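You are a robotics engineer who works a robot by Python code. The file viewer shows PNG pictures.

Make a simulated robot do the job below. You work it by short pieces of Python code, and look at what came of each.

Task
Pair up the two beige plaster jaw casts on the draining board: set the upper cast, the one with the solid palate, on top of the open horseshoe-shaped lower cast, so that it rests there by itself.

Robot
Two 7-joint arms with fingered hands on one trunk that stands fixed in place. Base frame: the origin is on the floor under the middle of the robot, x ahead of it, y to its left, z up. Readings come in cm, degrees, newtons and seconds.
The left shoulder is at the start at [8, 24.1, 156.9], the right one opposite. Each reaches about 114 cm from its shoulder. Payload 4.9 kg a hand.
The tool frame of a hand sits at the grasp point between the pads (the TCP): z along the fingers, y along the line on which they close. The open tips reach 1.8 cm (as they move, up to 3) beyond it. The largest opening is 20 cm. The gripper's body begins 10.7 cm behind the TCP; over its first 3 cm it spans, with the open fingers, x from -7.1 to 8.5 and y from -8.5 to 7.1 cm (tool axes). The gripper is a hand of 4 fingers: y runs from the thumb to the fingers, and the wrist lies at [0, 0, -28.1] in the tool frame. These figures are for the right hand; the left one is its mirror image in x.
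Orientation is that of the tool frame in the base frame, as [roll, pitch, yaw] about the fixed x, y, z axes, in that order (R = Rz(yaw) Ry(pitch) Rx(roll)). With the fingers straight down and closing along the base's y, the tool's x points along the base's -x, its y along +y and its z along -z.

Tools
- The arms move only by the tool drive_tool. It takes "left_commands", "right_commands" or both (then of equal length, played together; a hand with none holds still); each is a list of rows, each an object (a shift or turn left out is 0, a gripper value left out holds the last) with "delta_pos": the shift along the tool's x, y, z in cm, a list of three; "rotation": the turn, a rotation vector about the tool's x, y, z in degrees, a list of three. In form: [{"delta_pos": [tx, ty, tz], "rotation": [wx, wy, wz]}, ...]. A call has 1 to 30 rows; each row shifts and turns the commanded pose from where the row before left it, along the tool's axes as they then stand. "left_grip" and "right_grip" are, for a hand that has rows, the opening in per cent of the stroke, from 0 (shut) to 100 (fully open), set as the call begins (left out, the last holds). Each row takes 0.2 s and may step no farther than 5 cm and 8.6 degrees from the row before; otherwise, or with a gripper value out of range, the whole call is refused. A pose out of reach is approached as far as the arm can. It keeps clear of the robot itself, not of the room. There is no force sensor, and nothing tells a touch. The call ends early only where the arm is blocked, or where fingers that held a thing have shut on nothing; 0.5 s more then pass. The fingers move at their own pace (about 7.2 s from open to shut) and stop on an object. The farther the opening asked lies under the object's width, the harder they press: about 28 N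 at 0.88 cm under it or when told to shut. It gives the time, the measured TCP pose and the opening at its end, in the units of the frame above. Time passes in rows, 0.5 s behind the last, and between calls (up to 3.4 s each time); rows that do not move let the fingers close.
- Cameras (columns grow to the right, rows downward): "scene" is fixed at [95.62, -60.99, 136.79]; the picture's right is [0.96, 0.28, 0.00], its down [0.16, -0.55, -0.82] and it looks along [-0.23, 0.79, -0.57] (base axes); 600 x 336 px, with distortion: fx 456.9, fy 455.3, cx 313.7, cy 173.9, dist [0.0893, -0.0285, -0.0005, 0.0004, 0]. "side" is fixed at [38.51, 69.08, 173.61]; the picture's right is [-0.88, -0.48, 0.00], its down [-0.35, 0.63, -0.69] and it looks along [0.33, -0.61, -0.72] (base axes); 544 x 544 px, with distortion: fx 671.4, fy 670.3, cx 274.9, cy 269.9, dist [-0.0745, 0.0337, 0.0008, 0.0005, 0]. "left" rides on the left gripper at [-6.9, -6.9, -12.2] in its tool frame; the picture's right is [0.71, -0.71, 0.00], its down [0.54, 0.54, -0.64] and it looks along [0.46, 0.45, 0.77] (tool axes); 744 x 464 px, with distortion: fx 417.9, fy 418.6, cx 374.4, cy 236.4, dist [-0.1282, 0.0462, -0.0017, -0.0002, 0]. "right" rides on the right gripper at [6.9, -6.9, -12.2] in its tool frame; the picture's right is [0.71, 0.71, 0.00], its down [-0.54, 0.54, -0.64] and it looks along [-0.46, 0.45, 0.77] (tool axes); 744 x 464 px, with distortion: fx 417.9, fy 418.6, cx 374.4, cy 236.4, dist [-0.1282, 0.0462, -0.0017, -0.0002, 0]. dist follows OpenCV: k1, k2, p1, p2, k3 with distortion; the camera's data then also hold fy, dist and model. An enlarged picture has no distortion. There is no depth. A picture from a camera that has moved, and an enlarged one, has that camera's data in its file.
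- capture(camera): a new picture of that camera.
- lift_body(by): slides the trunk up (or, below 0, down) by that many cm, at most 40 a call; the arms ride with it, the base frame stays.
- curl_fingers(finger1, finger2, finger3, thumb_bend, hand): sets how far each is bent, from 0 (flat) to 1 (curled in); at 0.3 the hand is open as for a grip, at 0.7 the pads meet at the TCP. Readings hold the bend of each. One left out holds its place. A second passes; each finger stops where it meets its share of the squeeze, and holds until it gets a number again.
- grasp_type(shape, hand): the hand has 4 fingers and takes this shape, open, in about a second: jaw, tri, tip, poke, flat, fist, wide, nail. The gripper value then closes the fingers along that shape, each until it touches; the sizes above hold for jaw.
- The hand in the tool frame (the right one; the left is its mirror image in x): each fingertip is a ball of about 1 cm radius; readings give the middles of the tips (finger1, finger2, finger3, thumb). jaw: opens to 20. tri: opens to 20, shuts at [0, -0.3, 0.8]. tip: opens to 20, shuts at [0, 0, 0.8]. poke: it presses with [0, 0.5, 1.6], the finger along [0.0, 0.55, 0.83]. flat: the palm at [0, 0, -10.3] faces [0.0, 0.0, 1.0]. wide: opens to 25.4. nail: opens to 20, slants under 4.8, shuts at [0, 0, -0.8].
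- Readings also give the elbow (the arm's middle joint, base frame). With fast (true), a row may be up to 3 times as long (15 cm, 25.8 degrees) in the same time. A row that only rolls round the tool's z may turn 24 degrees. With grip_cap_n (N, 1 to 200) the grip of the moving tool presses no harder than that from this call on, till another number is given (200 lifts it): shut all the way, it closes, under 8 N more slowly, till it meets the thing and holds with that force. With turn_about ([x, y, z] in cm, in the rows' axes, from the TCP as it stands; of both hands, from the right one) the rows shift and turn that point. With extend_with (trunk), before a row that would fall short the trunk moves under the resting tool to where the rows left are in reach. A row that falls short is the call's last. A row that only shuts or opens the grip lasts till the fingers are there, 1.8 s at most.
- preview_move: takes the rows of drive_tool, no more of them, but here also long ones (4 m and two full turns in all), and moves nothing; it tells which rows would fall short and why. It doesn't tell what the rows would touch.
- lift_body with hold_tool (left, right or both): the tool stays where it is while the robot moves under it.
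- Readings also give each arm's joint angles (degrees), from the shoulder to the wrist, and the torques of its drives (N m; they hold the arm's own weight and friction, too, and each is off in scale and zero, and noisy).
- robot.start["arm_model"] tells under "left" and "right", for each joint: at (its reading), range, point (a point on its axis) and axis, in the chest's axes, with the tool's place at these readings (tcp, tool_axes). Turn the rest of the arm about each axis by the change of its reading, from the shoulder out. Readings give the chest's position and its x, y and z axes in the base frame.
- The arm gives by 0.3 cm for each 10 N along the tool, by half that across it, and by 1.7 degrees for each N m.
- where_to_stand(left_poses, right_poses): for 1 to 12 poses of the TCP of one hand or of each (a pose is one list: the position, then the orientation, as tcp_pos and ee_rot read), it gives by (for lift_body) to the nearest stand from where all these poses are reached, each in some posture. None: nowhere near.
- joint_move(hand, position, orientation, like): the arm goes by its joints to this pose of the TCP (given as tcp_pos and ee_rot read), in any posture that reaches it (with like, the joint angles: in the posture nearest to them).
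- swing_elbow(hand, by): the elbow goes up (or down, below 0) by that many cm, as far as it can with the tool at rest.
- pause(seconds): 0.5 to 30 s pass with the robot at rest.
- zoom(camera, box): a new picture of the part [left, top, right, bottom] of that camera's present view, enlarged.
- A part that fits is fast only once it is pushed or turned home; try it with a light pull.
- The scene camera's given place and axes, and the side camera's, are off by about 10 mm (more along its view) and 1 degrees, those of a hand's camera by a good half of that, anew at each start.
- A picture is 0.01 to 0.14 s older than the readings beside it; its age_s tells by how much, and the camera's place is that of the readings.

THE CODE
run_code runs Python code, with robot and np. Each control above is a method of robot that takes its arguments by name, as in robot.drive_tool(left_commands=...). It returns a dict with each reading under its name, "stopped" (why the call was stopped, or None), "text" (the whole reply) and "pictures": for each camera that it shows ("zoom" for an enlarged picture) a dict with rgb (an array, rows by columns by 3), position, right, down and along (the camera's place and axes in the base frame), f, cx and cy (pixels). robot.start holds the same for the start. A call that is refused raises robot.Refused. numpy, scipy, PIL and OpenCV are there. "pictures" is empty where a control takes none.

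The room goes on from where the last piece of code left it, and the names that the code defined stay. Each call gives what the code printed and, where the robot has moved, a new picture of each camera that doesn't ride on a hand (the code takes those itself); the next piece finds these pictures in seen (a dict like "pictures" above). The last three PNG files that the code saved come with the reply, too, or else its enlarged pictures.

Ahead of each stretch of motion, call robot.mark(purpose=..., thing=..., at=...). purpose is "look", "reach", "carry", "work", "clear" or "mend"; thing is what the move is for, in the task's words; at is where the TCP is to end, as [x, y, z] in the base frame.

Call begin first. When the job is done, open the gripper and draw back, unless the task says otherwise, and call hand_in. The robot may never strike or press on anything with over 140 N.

Request:
begin()

```text
The code runs in /workdir/runs/start0.
t: 0.0
left_tcp_pos: [58.74, 24.62, 99.21]
left_ee_rot: [-180.0, 0.0, -180.0]
left_opening: 19.99
left_shape: jaw
left_bend: [0.3, 0.3, 0.3, 0.3]
left_fingertips: [[-11.06, -0.02, 0.79], [0.04, 11.07, 0.83], [11.02, -0.02, 0.78], [0.04, -11.0, 0.78]]
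left_joint angles: [-4.2, 9.4, 5.4, 106.1, -1.0, -115.3, 88.5]
left_joint torques: [-0.57, 15.52, 0.14, 8.71, 0.11, 0.19, 0.1]
left_elbow: [19.19, 23.61, 113.52]
right_tcp_pos: [55.64, -18.77, 98.22]
right_ee_rot: [179.9, -0.2, -180.0]
right_opening: 20.02
right_shape: jaw
right_bend: [0.3, 0.3, 0.3, 0.3]
right_fingertips: [[10.91, 0.01, 0.73], [-0.08, 10.95, 0.76], [-10.87, 0.01, 0.8], [0.03, -11.04, 0.79]]
right_joint angles: [0.5, 5.5, -7.4, 109.5, 0.8, -114.9, -82.8]
right_joint torques: [-0.09, 17.29, -1.15, 12.57, -0.04, -0.05, 0.19]
right_elbow: [16.43, -23.45, 112.98]
trunk travel left (down, up): [-58.6, 25.4]
chest position: [0.46, 0.05, 156.93]
chest axes: [[1.0, 0.0, -0.0033], [0.0, 1.0, -0.0001], [0.0033, 0.0001, 1.0]]
at 0 s; pictures: scene, side
```

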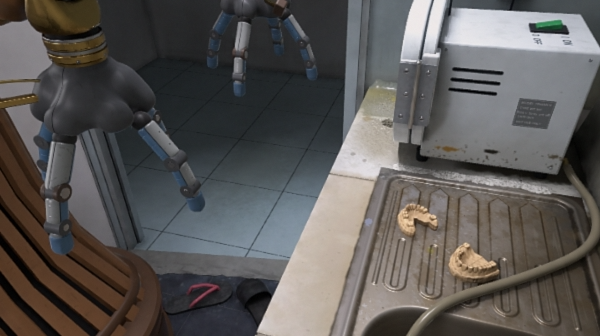

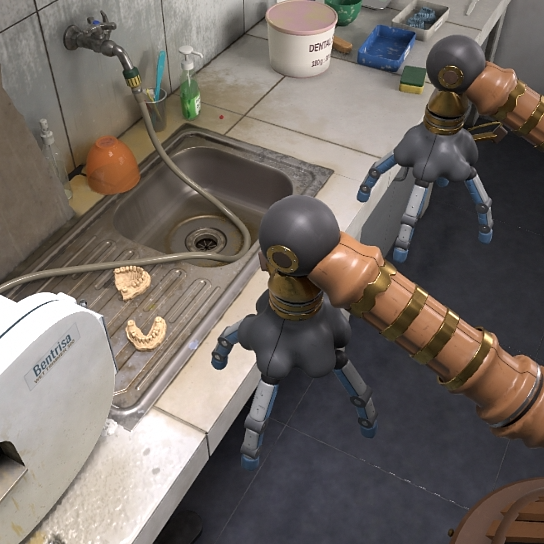

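```python
from PIL import Image
import cv2
print(robot.start.keys())
z1=robot.zoom(camera="scene",box=[385,185,515,295])['pictures']['zoom']
z2=robot.zoom(camera="side",box=[85,250,195,360])['pictures']['zoom']
for z in (z1,z2):
    print({k:(v if k!='rgb' else v.shape) for k,v in z.items()})
Image.fromarray(z1['rgb']).save('z1.png');Image.fromarray(z2['rgb']).save('z2.png')
print(robot.start['arm_model'])
```

```text
dict_keys(['stopped', 'text', 't', 'left_tcp_pos', 'left_ee_rot', 'left_opening', 'left_shape', 'left_bend', 'left_fingertips', 'left_joint angles', 'left_joint torques', 'left_elbow', 'right_tcp_pos', 'right_ee_rot', 'right_opening', 'right_shape', 'right_bend', 'right_fingertips', 'right_joint angles', 'right_joint torques', 'right_elbow', 'trunk travel left (down, up)', 'chest position', 'chest axes', 'pictures', 'arm_model'])
{'position': array([ 95.62, -60.99, 136.79]), 'right': array([0.9596, 0.2815, 0.    ]), 'down': array([ 0.1617, -0.5512, -0.8186]), 'along': array([-0.2304,  0.7855, -0.5744]), 'f': 1383.8, 'cx': -107.2, 'cy': -33.4, 'age_s': 0.09, 'rgb': (332, 600, 3)}
{'position': array([ 38.51,  69.08, 173.61]), 'right': array([-0.878 , -0.4786,  0.    ]), 'down': array([-0.346 ,  0.6346, -0.691 ]), 'along': array([ 0.3308, -0.6067, -0.7228]), 'f': 3281.5, 'cx': 935.1, 'cy': 98.9, 'age_s': 0.077, 'rgb': (544, 544, 3)}
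{'left': {'at': [-4.23, 9.36, 5.41, 106.14, -0.97, -115.32, 88.47], 'range': [[-107.0, 107.0], [-66.0, 124.0], [-147.0, 147.0], [2.0, 147.0], [-164.0, 164.0], [-115.0, 115.0], [-172.0, 172.0]], 'point': [[7.45, 24.07, 11.07], [7.48, 24.07, 0.04], [9.7, 23.92, -13.19], [18.96, 23.63, -43.38], [32.66, 23.93, -41.39], [57.96, 24.6, -29.24], [58.0, 24.6, -36.24]], 'axis': [[-0.0033, -0.0001, 1.0], [-0.0738, -0.9973, -0.0004], [-0.1654, 0.0119, 0.9862], [0.0193, -0.9997, 0.0153], [-0.9012, -0.024, -0.4328], [0.0266, -0.9996, 0.0001], [-0.0057, -0.0001, 1.0]], 'slides': [False, False, False, False, False, False, False], 'tcp': [58.12, 24.6, -57.31], 'tool_axes': [[-1.0, 0.0, -0.0057], [0.0, 1.0, 0.0001], [0.0057, 0.0001, -1.0]]}, 'right': {'at': [0.46, 5.54, -7.39, 109.55, 0.77, -114.9, -82.78], 'range': [[-107.0, 107.0], [-66.0, 124.0], [-147.0, 147.0], [2.0, 147.0], [-164.0, 164.0], [-115.0, 115.0], [-172.0, 172.0]], 'point': [[7.45, -24.11, 11.07], [7.48, -24.11, 0.04], [8.82, -24.12, -13.31], [16.03, -23.64, -44.05], [29.65, -21.97, -42.17], [54.84, -18.78, -30.21], [54.88, -18.78, -37.21]], 'axis': [[0.0033, 0.0001, -1.0], [-0.0081, -1.0, -0.0001], [0.0997, -0.0007, -0.995], [0.1199, -0.9927, 0.0127], [0.8975, 0.1139, 0.4261], [0.1256, -0.9921, 0.0006], [0.0056, 0.0002, -1.0]], 'slides': [False, False, False, False, False, False, False], 'tcp': [55.0, -18.77, -58.28], 'tool_axes': [[-1.0, 0.0001, -0.0056], [0.0001, 1.0, 0.0002], [0.0056, 0.0002, -1.0]]}}
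at 0 s; pictures: z1.png, z2.png
```

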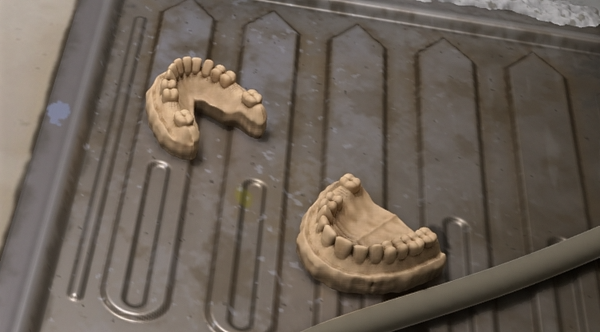

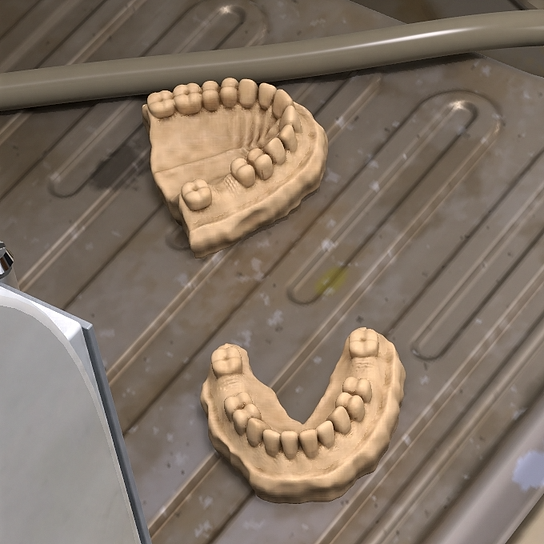

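```python
Z={}
Z['su']=robot.zoom(camera="scene",box=[423,234,523,290])['pictures']['zoom']
Z['sl']=robot.zoom(camera="scene",box=[368,190,468,246])['pictures']['zoom']
Z['du']=robot.zoom(camera="side",box=[100,250,164,314])['pictures']['zoom']
Z['dl']=robot.zoom(camera="side",box=[114,302,178,366])['pictures']['zoom']
for k,z in Z.items():
    print(k,z['f'],z['cx'],z['cy'],z['rgb'].shape)
def up(z,s): return cv2.resize(z['rgb'],None,fx=s,fy=s,interpolation=cv2.INTER_CUBIC)
Image.fromarray(np.vstack([up(Z['su'],2),up(Z['sl'],2)])).save('a.png')
Image.fromarray(up(Z['du'],2)).save('b.png')
Image.fromarray(up(Z['dl'],2)).save('c.png')
```

```text
su 2706.0 -628.9 -351.2 (332, 600, 3)
sl 2706.0 -312.7 -95.1 (332, 600, 3)
du 5638.1 1477.2 170.1 (544, 544, 3)
dl 5638.1 1358.9 -269.6 (544, 544, 3)
at 0 s; pictures: a.png, b.png, c.png
```

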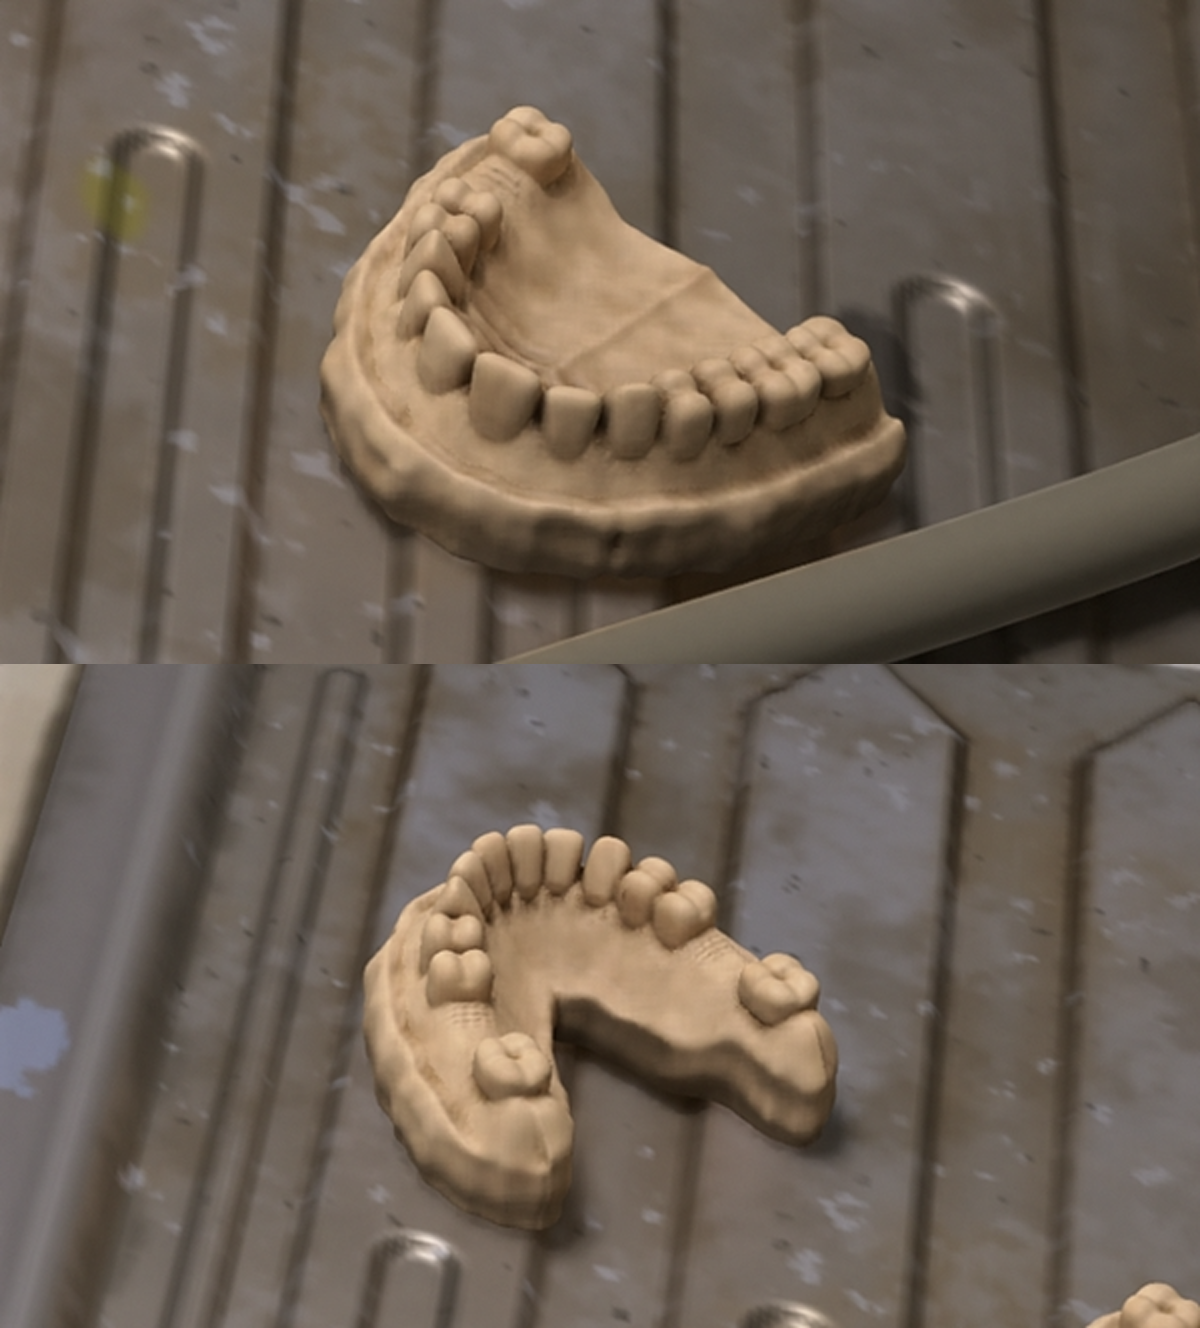

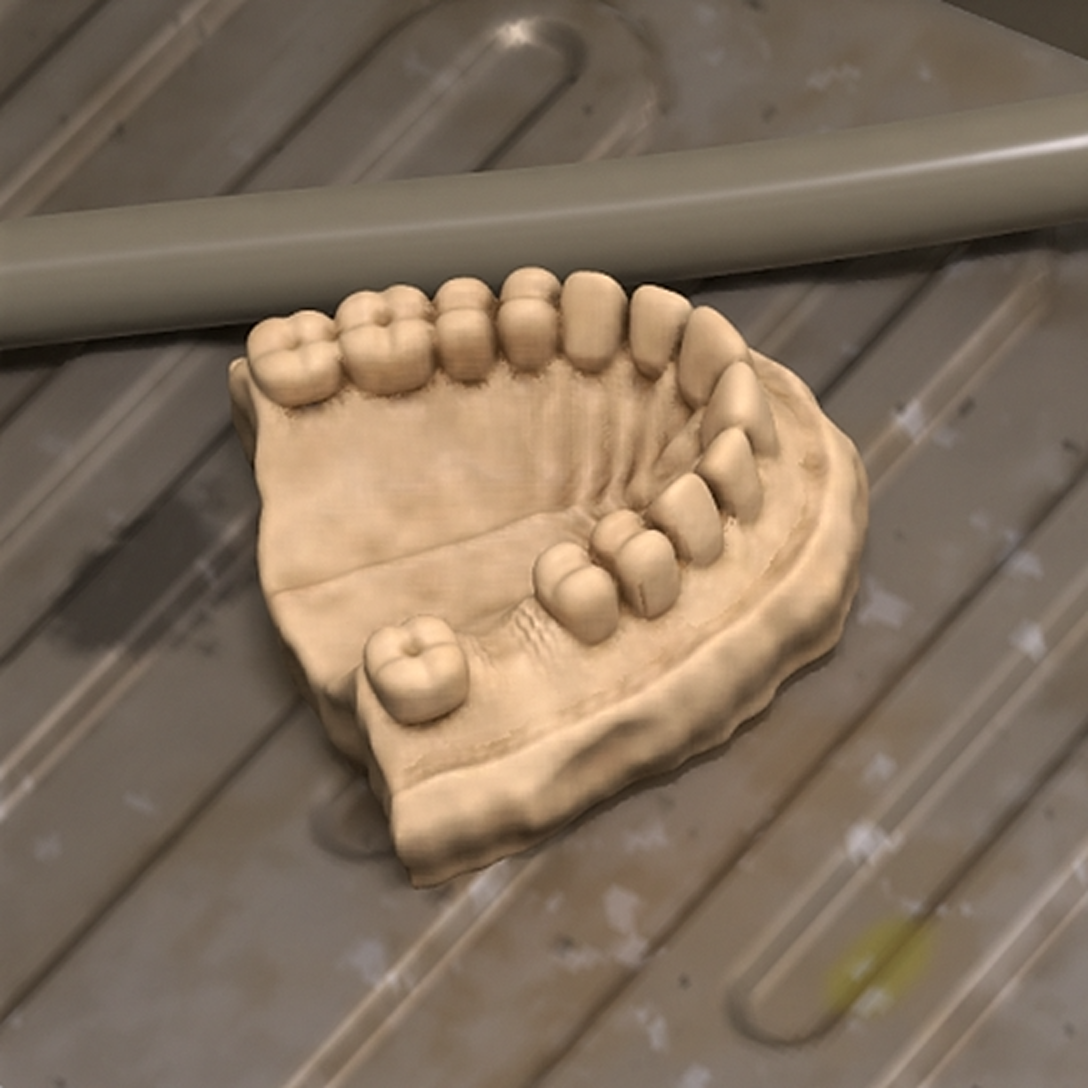

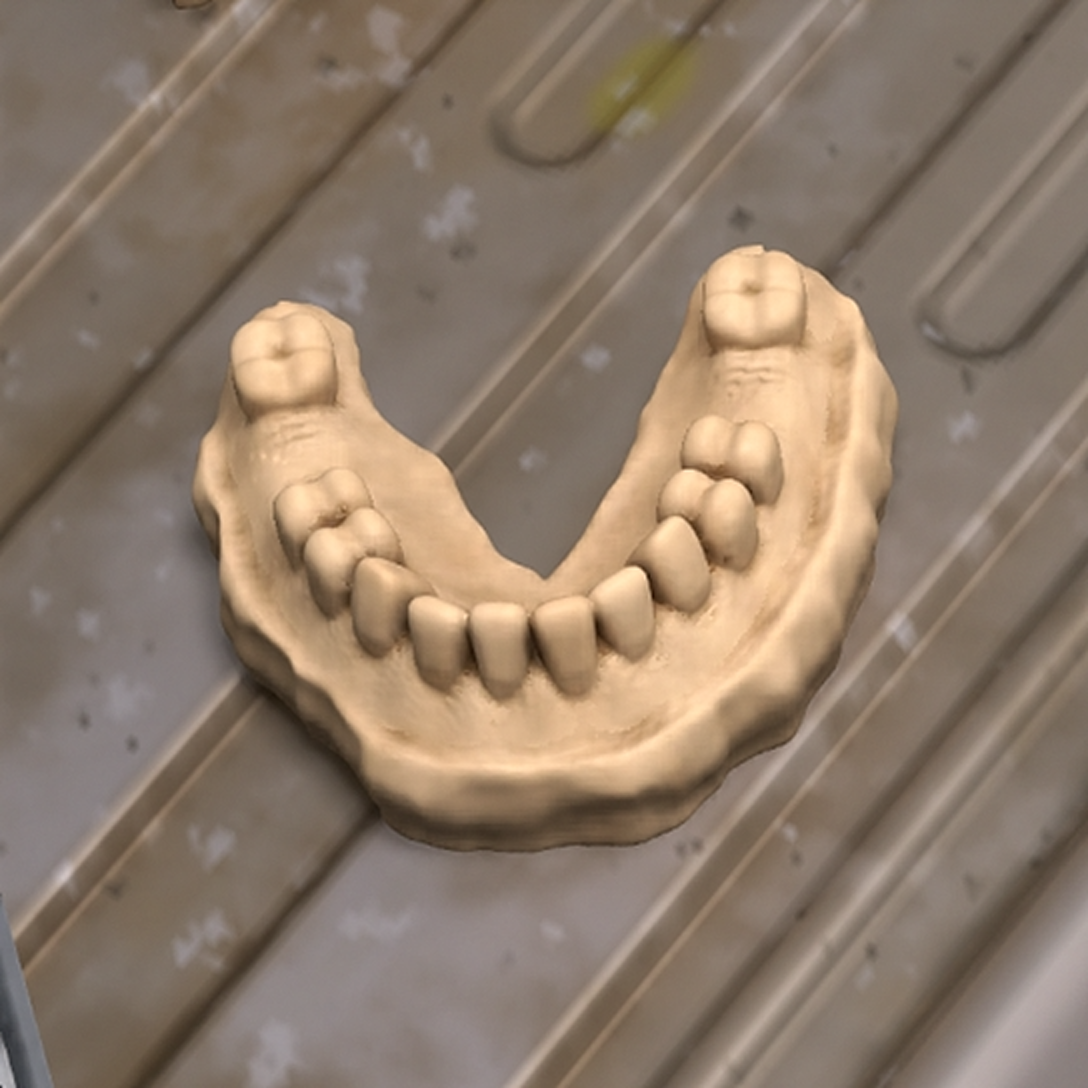

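```python
from scipy.spatial.transform import Rotation as Rot
def ray(z,u,v,s=1):
    u=(u+0.5)/s-0.5; v=(v+0.5)/s-0.5
    d=np.array(z['along'])+np.array(z['right'])*(u-z['cx'])/z['f']+np.array(z['down'])*(v-z['cy'])/z['f']
    return np.array(z['position'],float),d/np.linalg.norm(d)
def tri(*rs):
    A=np.zeros((3,3));b=np.zeros(3)
    for p,d in rs:
        M=np.eye(3)-np.outer(d,d);A+=M;b+=M@p
    x=np.linalg.solve(A,b)
    return x,[np.linalg.norm(np.cross(x-p,d)) for p,d in rs]
def onz(r,h):
    p,d=r;return p+d*(h-p[2])/d[2]
def proj(z,X,s=1):
    d=np.array(X)-z['position']
    u=z['cx']+z['f']*(d@z['right'])/(d@z['along']);v=z['cy']+z['f']*(d@z['down'])/(d@z['along'])
    return np.array([(u+.5)*s-.5,(v+.5)*s-.5])
M={'Uiso':('su',532,130,'du',413,648),'Ulast':('su',829,343,'du',294,343),'U2':('su',776,366,'du',385,318),'raphe':('su',708,268,'du',272,594),'Ucorner':('su',897,422,'du',236,365),
'Uinc1':('su',507,362,'du',718,325),'Uinc2':('su',455,322,'du',738,385),
'LA':('sl',512,388,'dl',753,288),'LB':('sl',779,312,'dl',284,350),'Linc':('sl',524,164,'dl',498,607),'Linc2':('sl',563,168,'dl',437,603),'Linc3':('sl',489,172,'dl',562,603),
'LpA':('sl',460,296,'dl',731,432),'LpB':('sl',685,232,'dl',322,487),
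'yellow':('su',115,200,'du',880,968)}
for k,m in M.items():
    x,e=tri(ray(Z[m[0]],m[1],m[2],2),ray(Z[m[3]],m[4],m[5],2));print(k,x.round(2),np.round(e,2))
st=robot.start
def tips(st,h):
    R=Rot.from_euler('xyz',st[h+'_ee_rot'],degrees=True).as_matrix()
    return np.array(st[h+'_tcp_pos'])+np.array(st[h+'_fingertips'])@R.T
Z['sf']=robot.zoom(camera="scene",box=[0,0,600,336])['pictures']['zoom']
Z['df']=robot.zoom(camera="side",box=[0,0,544,544])['pictures']['zoom']
for k in ('sf','df'):
    im=up(Z[k],2).copy()
    for h in ('left','right'):
        for t in tips(st,h):
            p=proj(Z[k],t,2); r=2*Z[k]['f']/((t-Z[k]['position'])@Z[k]['along'])
            cv2.circle(im,tuple(int(round(a)) for a in p),int(round(r)),(255,0,0),1)
    Image.fromarray(im).save(k+'.png')
L0=robot.capture(camera='left')['pictures']['left'];R0=robot.capture(camera='right')['pictures']['right']
print({k:v for k,v in L0.items() if k!='rgb'});print({k:v for k,v in R0.items() if k!='rgb'})
Image.fromarray(np.vstack([L0['rgb'],R0['rgb']])).save('h.png')
```

```text
Uiso [105.44   6.62  77.4 ] [0.37 0.37]
Ulast [109.82   3.3   77.24] [0.33 0.33]
U2 [109.05   2.51  77.31] [0.35 0.35]
raphe [108.38   5.82  75.99] [0.39 0.39]
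Ucorner [111.05   3.13  76.08] [0.34 0.34]
Uinc1 [105.16   1.02  77.76] [0.4 0.4]
Uinc2 [104.4    1.67  77.73] [0.4 0.4]
LA [94.99  9.78 77.47] [0.46 0.46]
LB [99.04 12.98 77.47] [0.41 0.41]
Linc [94.49 15.05 78.04] [0.44 0.44]
Linc2 [95.15 15.27 77.94] [0.44 0.44]
Linc3 [93.94 14.67 78.03] [0.43 0.43]
LpA [93.89 11.67 77.67] [0.47 0.47]
LpB [97.35 14.44 77.68] [0.44 0.44]
yellow [99.52  6.21 74.64] [0.45 0.45]
{'position': array([ 65.67,  17.76, 111.31]), 'right': array([-7.076e-01, -7.066e-01,  2.000e-04]), 'down': array([-0.5405,  0.5416,  0.6438]), 'along': array([-0.455 ,  0.4555, -0.7652]), 'f': 417.9, 'cx': 374.4, 'cy': 236.4, 'fy': 418.6, 'dist': array([-0.1282,  0.0462, -0.0017, -0.0002,  0.    ]), 'model': 'radial', 'age_s': 0.044}
{'position': array([ 48.68, -25.61, 110.3 ]), 'right': array([-7.071e-01,  7.071e-01,  7.000e-04]), 'down': array([0.5419, 0.5412, 0.643 ]), 'along': array([ 0.4542,  0.4551, -0.7659]), 'f': 417.9, 'cx': 374.4, 'cy': 236.4, 'fy': 418.6, 'dist': array([-0.1282,  0.0462, -0.0017, -0.0002,  0.    ]), 'model': 'radial', 'age_s': 0.042}
at 0 s; pictures: sf.png, df.png, h.png
```

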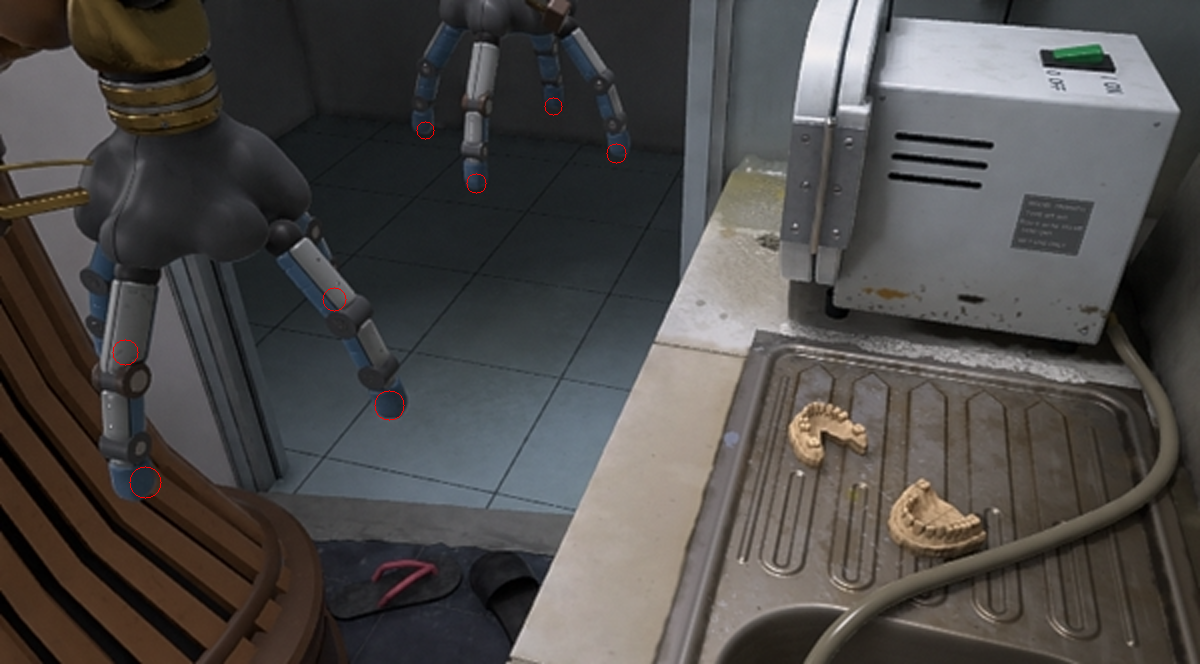

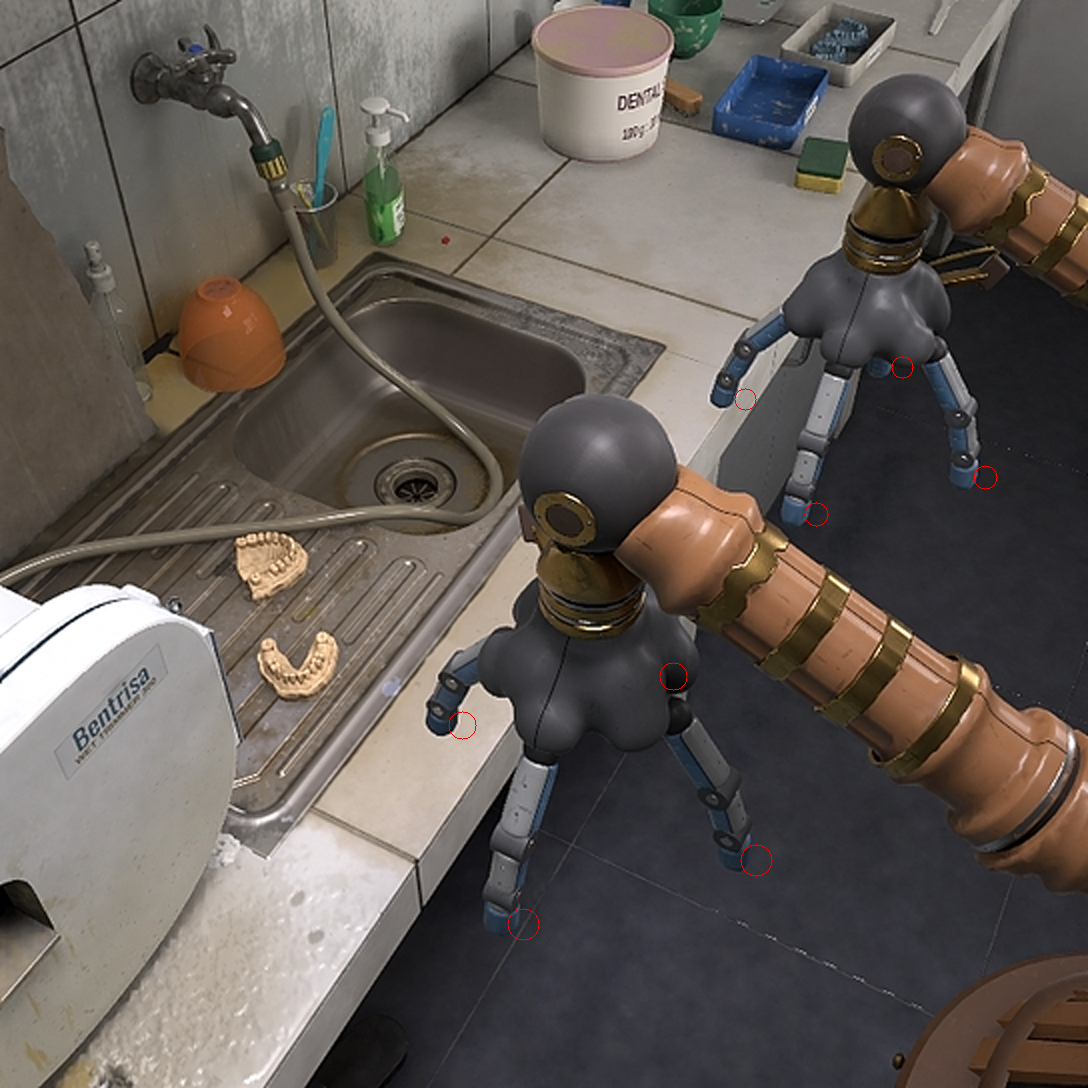

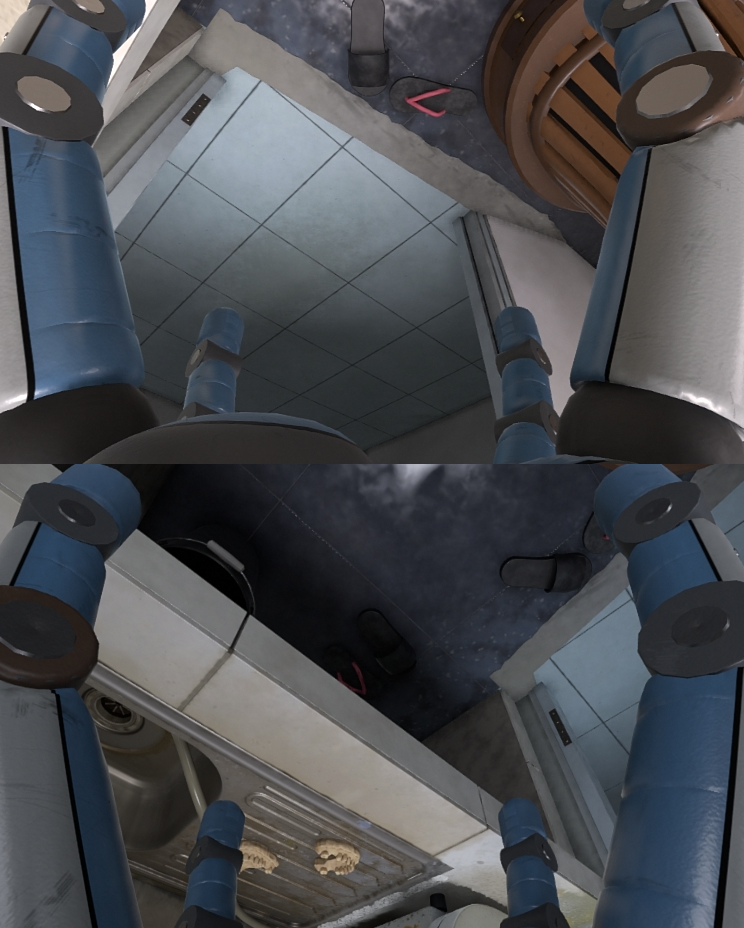

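```python
def projd(c,X):
    d=np.array(X)-c['position']
    x=(d@c['right'])/(d@c['along']);y=(d@c['down'])/(d@c['along'])
    k1,k2,p1,p2,k3=c['dist'];r2=x*x+y*y;g=1+k1*r2+k2*r2*r2
    xd=x*g+2*p1*x*y+p2*(r2+2*x*x);yd=y*g+p1*(r2+2*y*y)+2*p2*x*y
    return np.array([c['cx']+c['f']*xd,c['cy']+c['fy']*yd])
C0=st['pictures']
TZ={}
for cam,(hw,hh) in (('scene',(50,28)),('side',(32,32))):
    tiles=[]
    for h in ('left','right'):
        row=[]
        for i,t in enumerate(tips(st,h)):
            p=projd(C0[cam],t)
            u=int(round(p[0]));v=int(round(p[1]))
            W=C0[cam]['rgb'].shape[1]
            u=min(max(u,hw),W-hw)
            z=robot.zoom(camera=cam,box=[u-hw,v-hh,u+hw,v+hh])['pictures']['zoom']
            q=proj(z,t)
            im=z['rgb'].copy(); r=z['f']/((t-z['position'])@z['along'])
            cv2.circle(im,tuple(int(round(a)) for a in q),int(round(r)),(255,0,0),1)
            x0=150 if cam=='scene' else 40; y0=16 if cam=='scene' else 90
            TZ[cam,h,i]=(z,x0,y0)
            row.append(im[y0:y0+300,x0:x0+300])
        tiles.append(np.hstack(row))
    im=np.vstack(tiles)
    im=(255*(im/255.)**0.7).astype(np.uint8)
    Image.fromarray(im).save(cam+'_t.png')
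Z['r0']=robot.zoom(camera='right',box=[230,350,380,444])['pictures']['zoom']
Image.fromarray(up(Z['r0'],2)).save('r0.png')
```

```text
at 0 s; pictures: scene_t.png, side_t.png, r0.png
```

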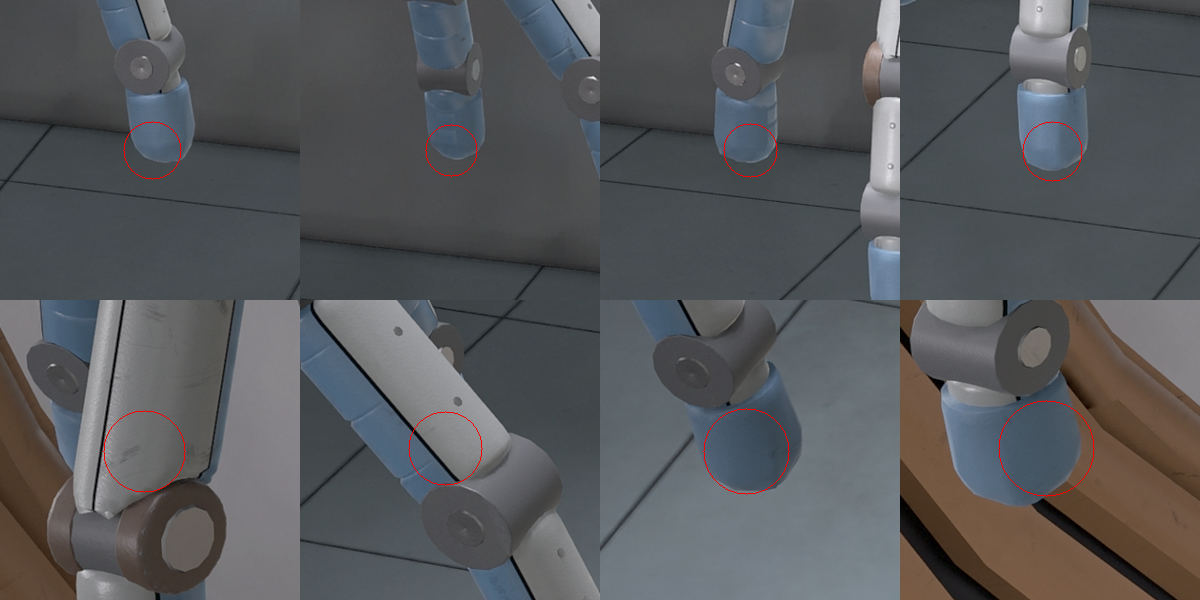

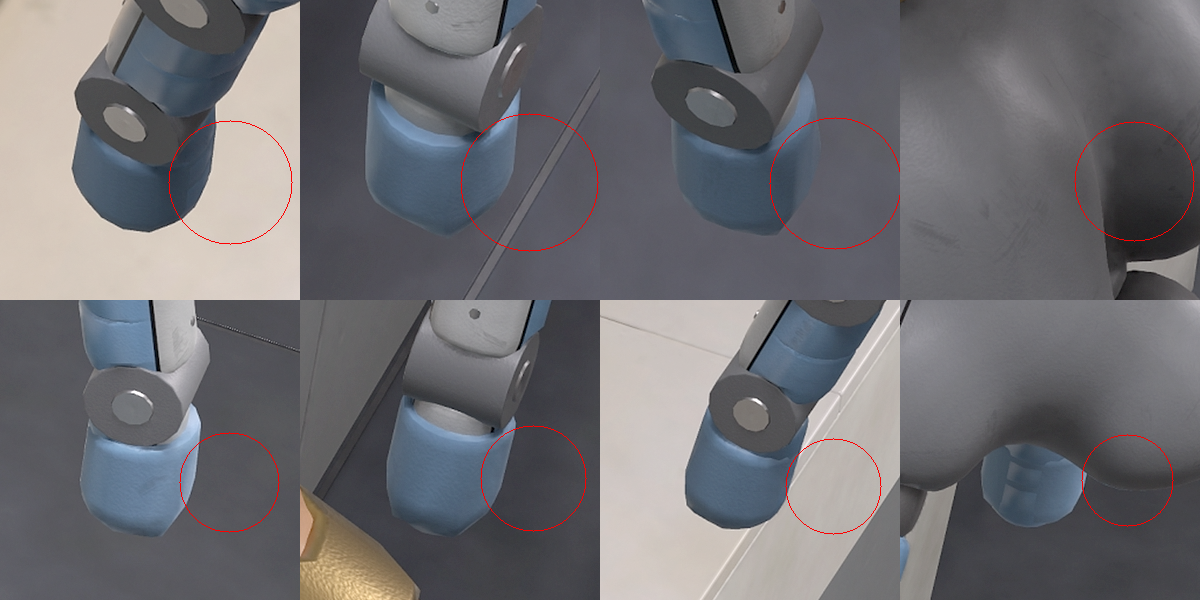

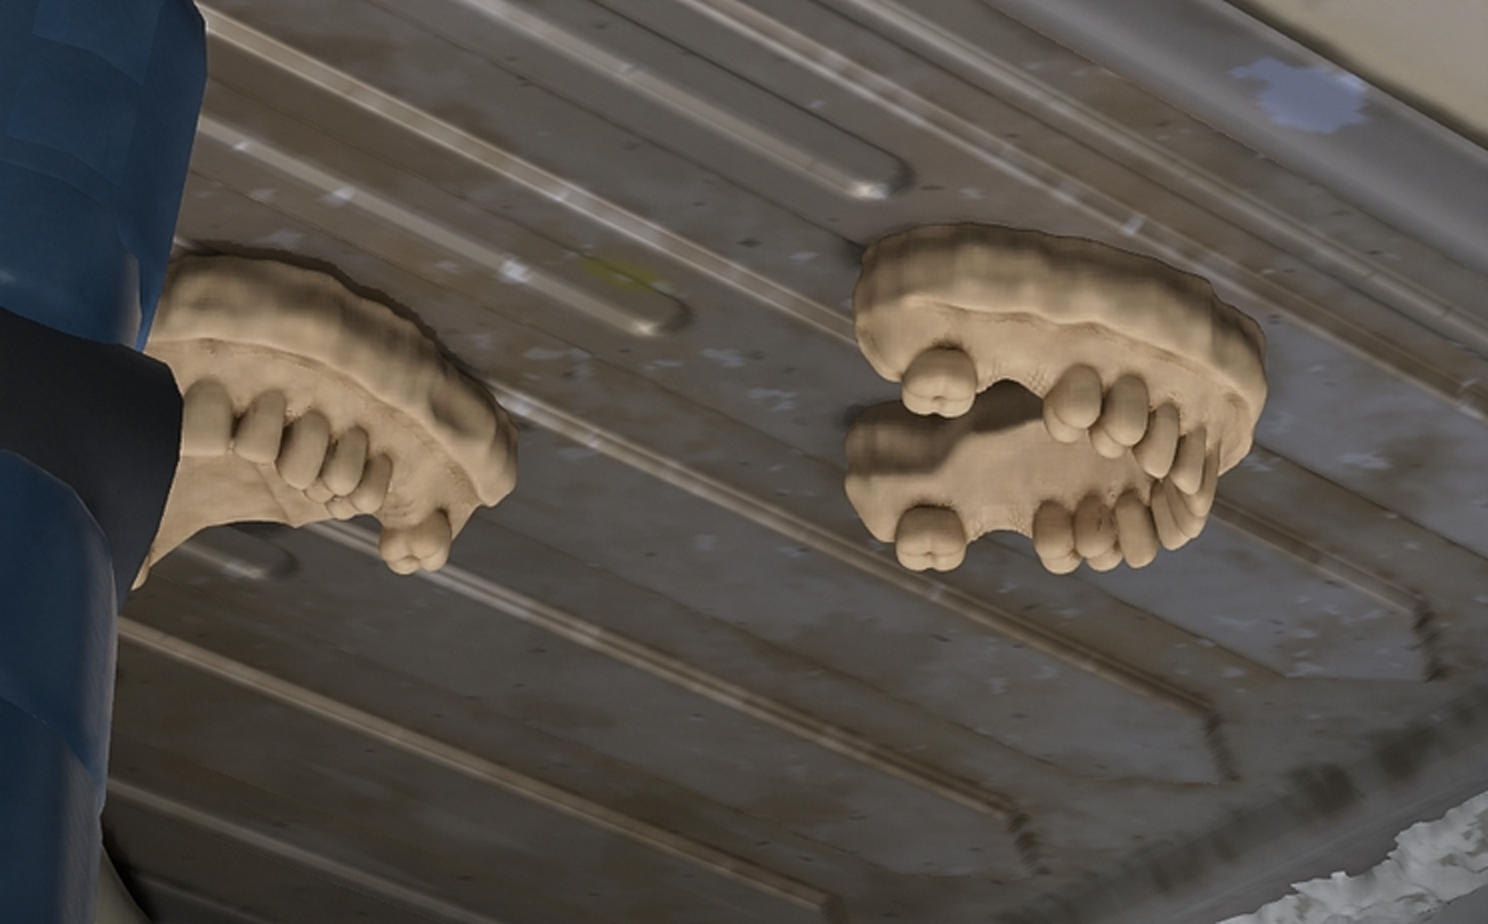

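```python
from scipy.optimize import least_squares
for k in Z: Z[k]['cam']={'s':'scene','d':'side','r':'right'}[k[0]]
def Rof(s,h='right'): return Rot.from_euler('xyz',s[h+'_ee_rot'],degrees=True).as_matrix()
known=[]
ob={('scene','left',0):(160,131),('scene','left',1):(155,131),('scene','left',2):(145,134),('scene','left',3):(152,139),('scene','right',2):(148,143),('scene','right',3):(115,147),
('side','left',0):(143,165),('side','left',1):(140,165),('side','left',2):(145,168),('side','right',0):(138,182),('side','right',1):(145,178),('side','right',2):(137,180),('side','right',3):(133,175)}
for k,(u,v) in ob.items():
    z,x0,y0=TZ[k];z['cam']=k[0]
    known.append((z,u+x0,v+y0,1,tips(st,k[1])[k[2]],0.15))
OBS={k:[(m[0],m[1],m[2]),(m[3],m[4],m[5])] for k,m in M.items()}
for k,p in {'Uiso':(412,552),'LA':(938,397),'LB':(930,552),'yellow':(622,275)}.items(): OBS[k].append(('r0',)+p)
CAMS=['scene','side','right']
def corr(z,P):
    p=P[CAMS.index(z['cam'])]
    A=np.array([z['right'],z['down'],z['along']]).T
    A2=A@Rot.from_rotvec(np.radians(p[3:])).as_matrix()
    o=dict(z);o['position']=z['position']+A@p[:3];o['right'],o['down'],o['along']=A2.T
    return o
good={'Uiso','Ulast','U2','LA','LB','raphe'}
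def res(x):
    P=x.reshape(3,6);r=[]
    r+=list((P/np.array([[.7,.7,1.3,.7,.7,.7]]*2+[[.4,.4,.7,.4,.4,.4]])).ravel())
    for z,u,v,s,X,sg in known:
        p,d=ray(corr(z,P),u,v,s);r+=list(np.cross(X-p,d)/sg)
    ZC={k:corr(z,P) for k,z in Z.items()}
    for k,o in OBS.items():
        rs=[ray(ZC[a],u,v,2) for a,u,v in o];X,_=tri(*rs)
        for p,d in rs:r+=list(np.cross(X-p,d)/(0.04 if k in good else 0.1))
    return np.array(r)
def solve():
    global P,PT
    s=least_squares(res,np.zeros(18));P=s.x.reshape(3,6);print(P.round(2),s.cost)
    PT={}
    for k,o in OBS.items():
        X,e=tri(*[ray(corr(Z[a],P),u,v,2) for a,u,v in o]);PT[k]=X;print(k,X.round(2),np.round(e,2))
solve()
def ortho(z,h,x0,x1,y0,y1,ppc):
    z=corr(z,P)
    xs=np.arange(x0,x1,1/ppc);ys=np.arange(y1,y0,-1/ppc)
    X,Y=np.meshgrid(xs,ys);D=np.stack([X,Y,np.full_like(X,h)],-1)-z['position']
    u=z['cx']+z['f']*(D@z['right'])/(D@z['along']);v=z['cy']+z['f']*(D@z['down'])/(D@z['along'])
    im=cv2.remap(z['rgb'],u.astype(np.float32),v.astype(np.float32),cv2.INTER_CUBIC)
    for x in range(int(np.ceil(x0)),int(x1)):
        if x%2==0:
            cv2.putText(im,str(x),(int((x-x0)*ppc)-10,12),0,.4,(0,255,0))
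            for y in range(int(np.ceil(y0)),int(y1)):
                if y%2==0: cv2.circle(im,(int((x-x0)*ppc),int((y1-y)*ppc)),1,(0,255,0),-1)
    for y in range(int(np.ceil(y0)),int(y1)):
        if y%2==0: cv2.putText(im,str(y),(0,int((y1-y)*ppc)+4),0,.4,(0,255,0))
    return im
z1['cam']='scene';z2['cam']='side'
Image.fromarray(np.hstack([ortho(z1,75,88,118,-8,22,25),ortho(z2,75,88,118,-8,22,25)])).save('o.png')
```

```text
[[-0.48  0.46  1.85  0.13  0.08  0.16]
 [ 0.34  0.2  -0.36  0.05  0.68  0.02]
 [ 0.15 -0.57 -0.07  0.53 -0.06  0.16]] 9.332317290458887
Uiso [104.1    5.88  77.47] [0.01 0.02 0.02]
Ulast [108.37   2.55  77.38] [0.01 0.01]
U2 [107.61   1.77  77.47] [0.01 0.01]
raphe [106.98   5.07  76.12] [0.02 0.02]
Ucorner [109.56   2.39  76.25] [0. 0.]
Uinc1 [103.78   0.31  77.91] [0. 0.]
Uinc2 [103.04   0.96  77.87] [0.01 0.01]
LA [93.86  9.05 77.47] [0.01 0.02 0.02]
LB [97.86 12.24 77.44] [0.01 0.01 0.01]
Linc [93.41 14.32 77.96] [0. 0.]
Linc2 [94.06 14.53 77.86] [0.01 0.01]
Linc3 [92.85 13.94 77.95] [0.01 0.01]
LpA [92.78 10.96 77.63] [0.01 0.01]
LpB [96.21 13.69 77.62] [0.02 0.02]
yellow [98.27  5.5  74.8 ] [0.03 0.06 0.08]
at 0 s; pictures: o.png
```

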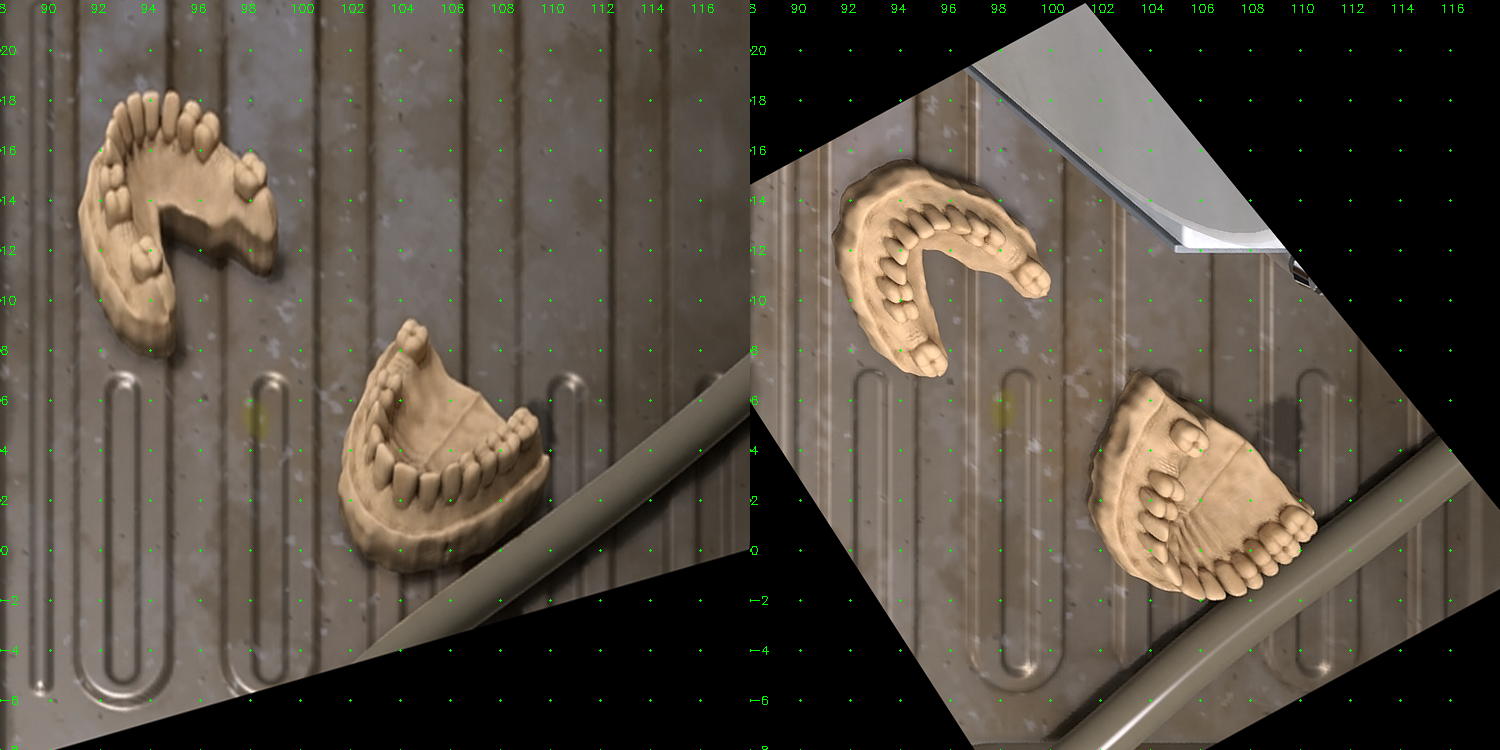

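```python
def zm(name,cam,box):
    z=robot.zoom(camera=cam,box=[int(b) for b in box])['pictures']['zoom'];z['cam']=cam;Z[name]=z;return z
zm('sfin','scene',[80,90,260,220]);zm('dfin','side',[345,110,505,270])
def planeview(z,O,ex,ey,x0,x1,y0,y1,ppc):
    z=corr(z,P)
    xs=np.arange(x0,x1,1/ppc);ys=np.arange(y0,y1,1/ppc)
    X,Y=np.meshgrid(xs,ys);D=O+X[...,None]*ex+Y[...,None]*ey-z['position']
    u=z['cx']+z['f']*(D@z['right'])/(D@z['along']);v=z['cy']+z['f']*(D@z['down'])/(D@z['along'])
    im=cv2.remap(z['rgb'],u.astype(np.float32),v.astype(np.float32),cv2.INTER_CUBIC)
    im=(255*(im/255.)**0.7).astype(np.uint8)
    for x in range(int(np.ceil(x0)),int(x1)):
        cv2.putText(im,str(x),(int((x-x0)*ppc)-6,12),0,.4,(0,255,0))
        for y in range(int(np.ceil(y0)),int(y1)): cv2.circle(im,(int((x-x0)*ppc),int((y-y0)*ppc)),1,(0,255,0),-1)
    for y in range(int(np.ceil(y0)),int(y1)): cv2.putText(im,str(y),(0,int((y-y0)*ppc)+4),0,.4,(0,255,0))
    return im
Rr=Rof(st);O=np.array(st['right_tcp_pos'])
a=planeview(Z['sfin'],O-1.05*Rr[:,1],-Rr[:,0],Rr[:,2],0,15,-15,4,45)
b=planeview(Z['dfin'],O+1.05*Rr[:,1],-Rr[:,0],Rr[:,2],0,15,-15,4,45)
Image.fromarray(np.hstack([a,b])).save('f.png')
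Image.fromarray(up(Z['dfin'],2)).save('g.png')
# trimmer and counter
sf=corr(Z['sf'],P);df=corr(Z['df'],P)
print('counter joint edge',tri(ray(sf,655,343,2),ray(df,416,862,2)))
print('sink corner',tri(ray(sf,757,330,2),ray(df,268,857,2)))
print('trimmer plate top',tri(ray(sf,864,108,2),ray(df,185,612,2)), tri(ray(sf,795,118,2),ray(df,213,632,2)))
print('feet',onz(ray(sf,838,318,2),76),onz(ray(sf,1068,352,2),76))
```

```text
counter joint edge (array([74.16329143, 24.0630209 , 75.04540352]), [np.float64(0.030534597921085465), np.float64(0.030534597921111194)])
sink corner (array([85.19424162, 29.68564727, 75.29940261]), [np.float64(0.06126038901668598), np.float64(0.0612603890166861)])
trimmer plate top (array([ 91.61643739,  27.42954937, 102.7364971 ]), [np.float64(2.119084274138405), np.float64(2.1190842741383826)]) (array([ 86.83424152,  27.7605579 , 102.04520121]), [np.float64(0.17284752192953065), np.float64(0.17284752192950942)])
feet [94.0695429  33.77319102 76.        ] [119.51008804  33.86882202  76.        ]
at 0 s; pictures: f.png, g.png
```

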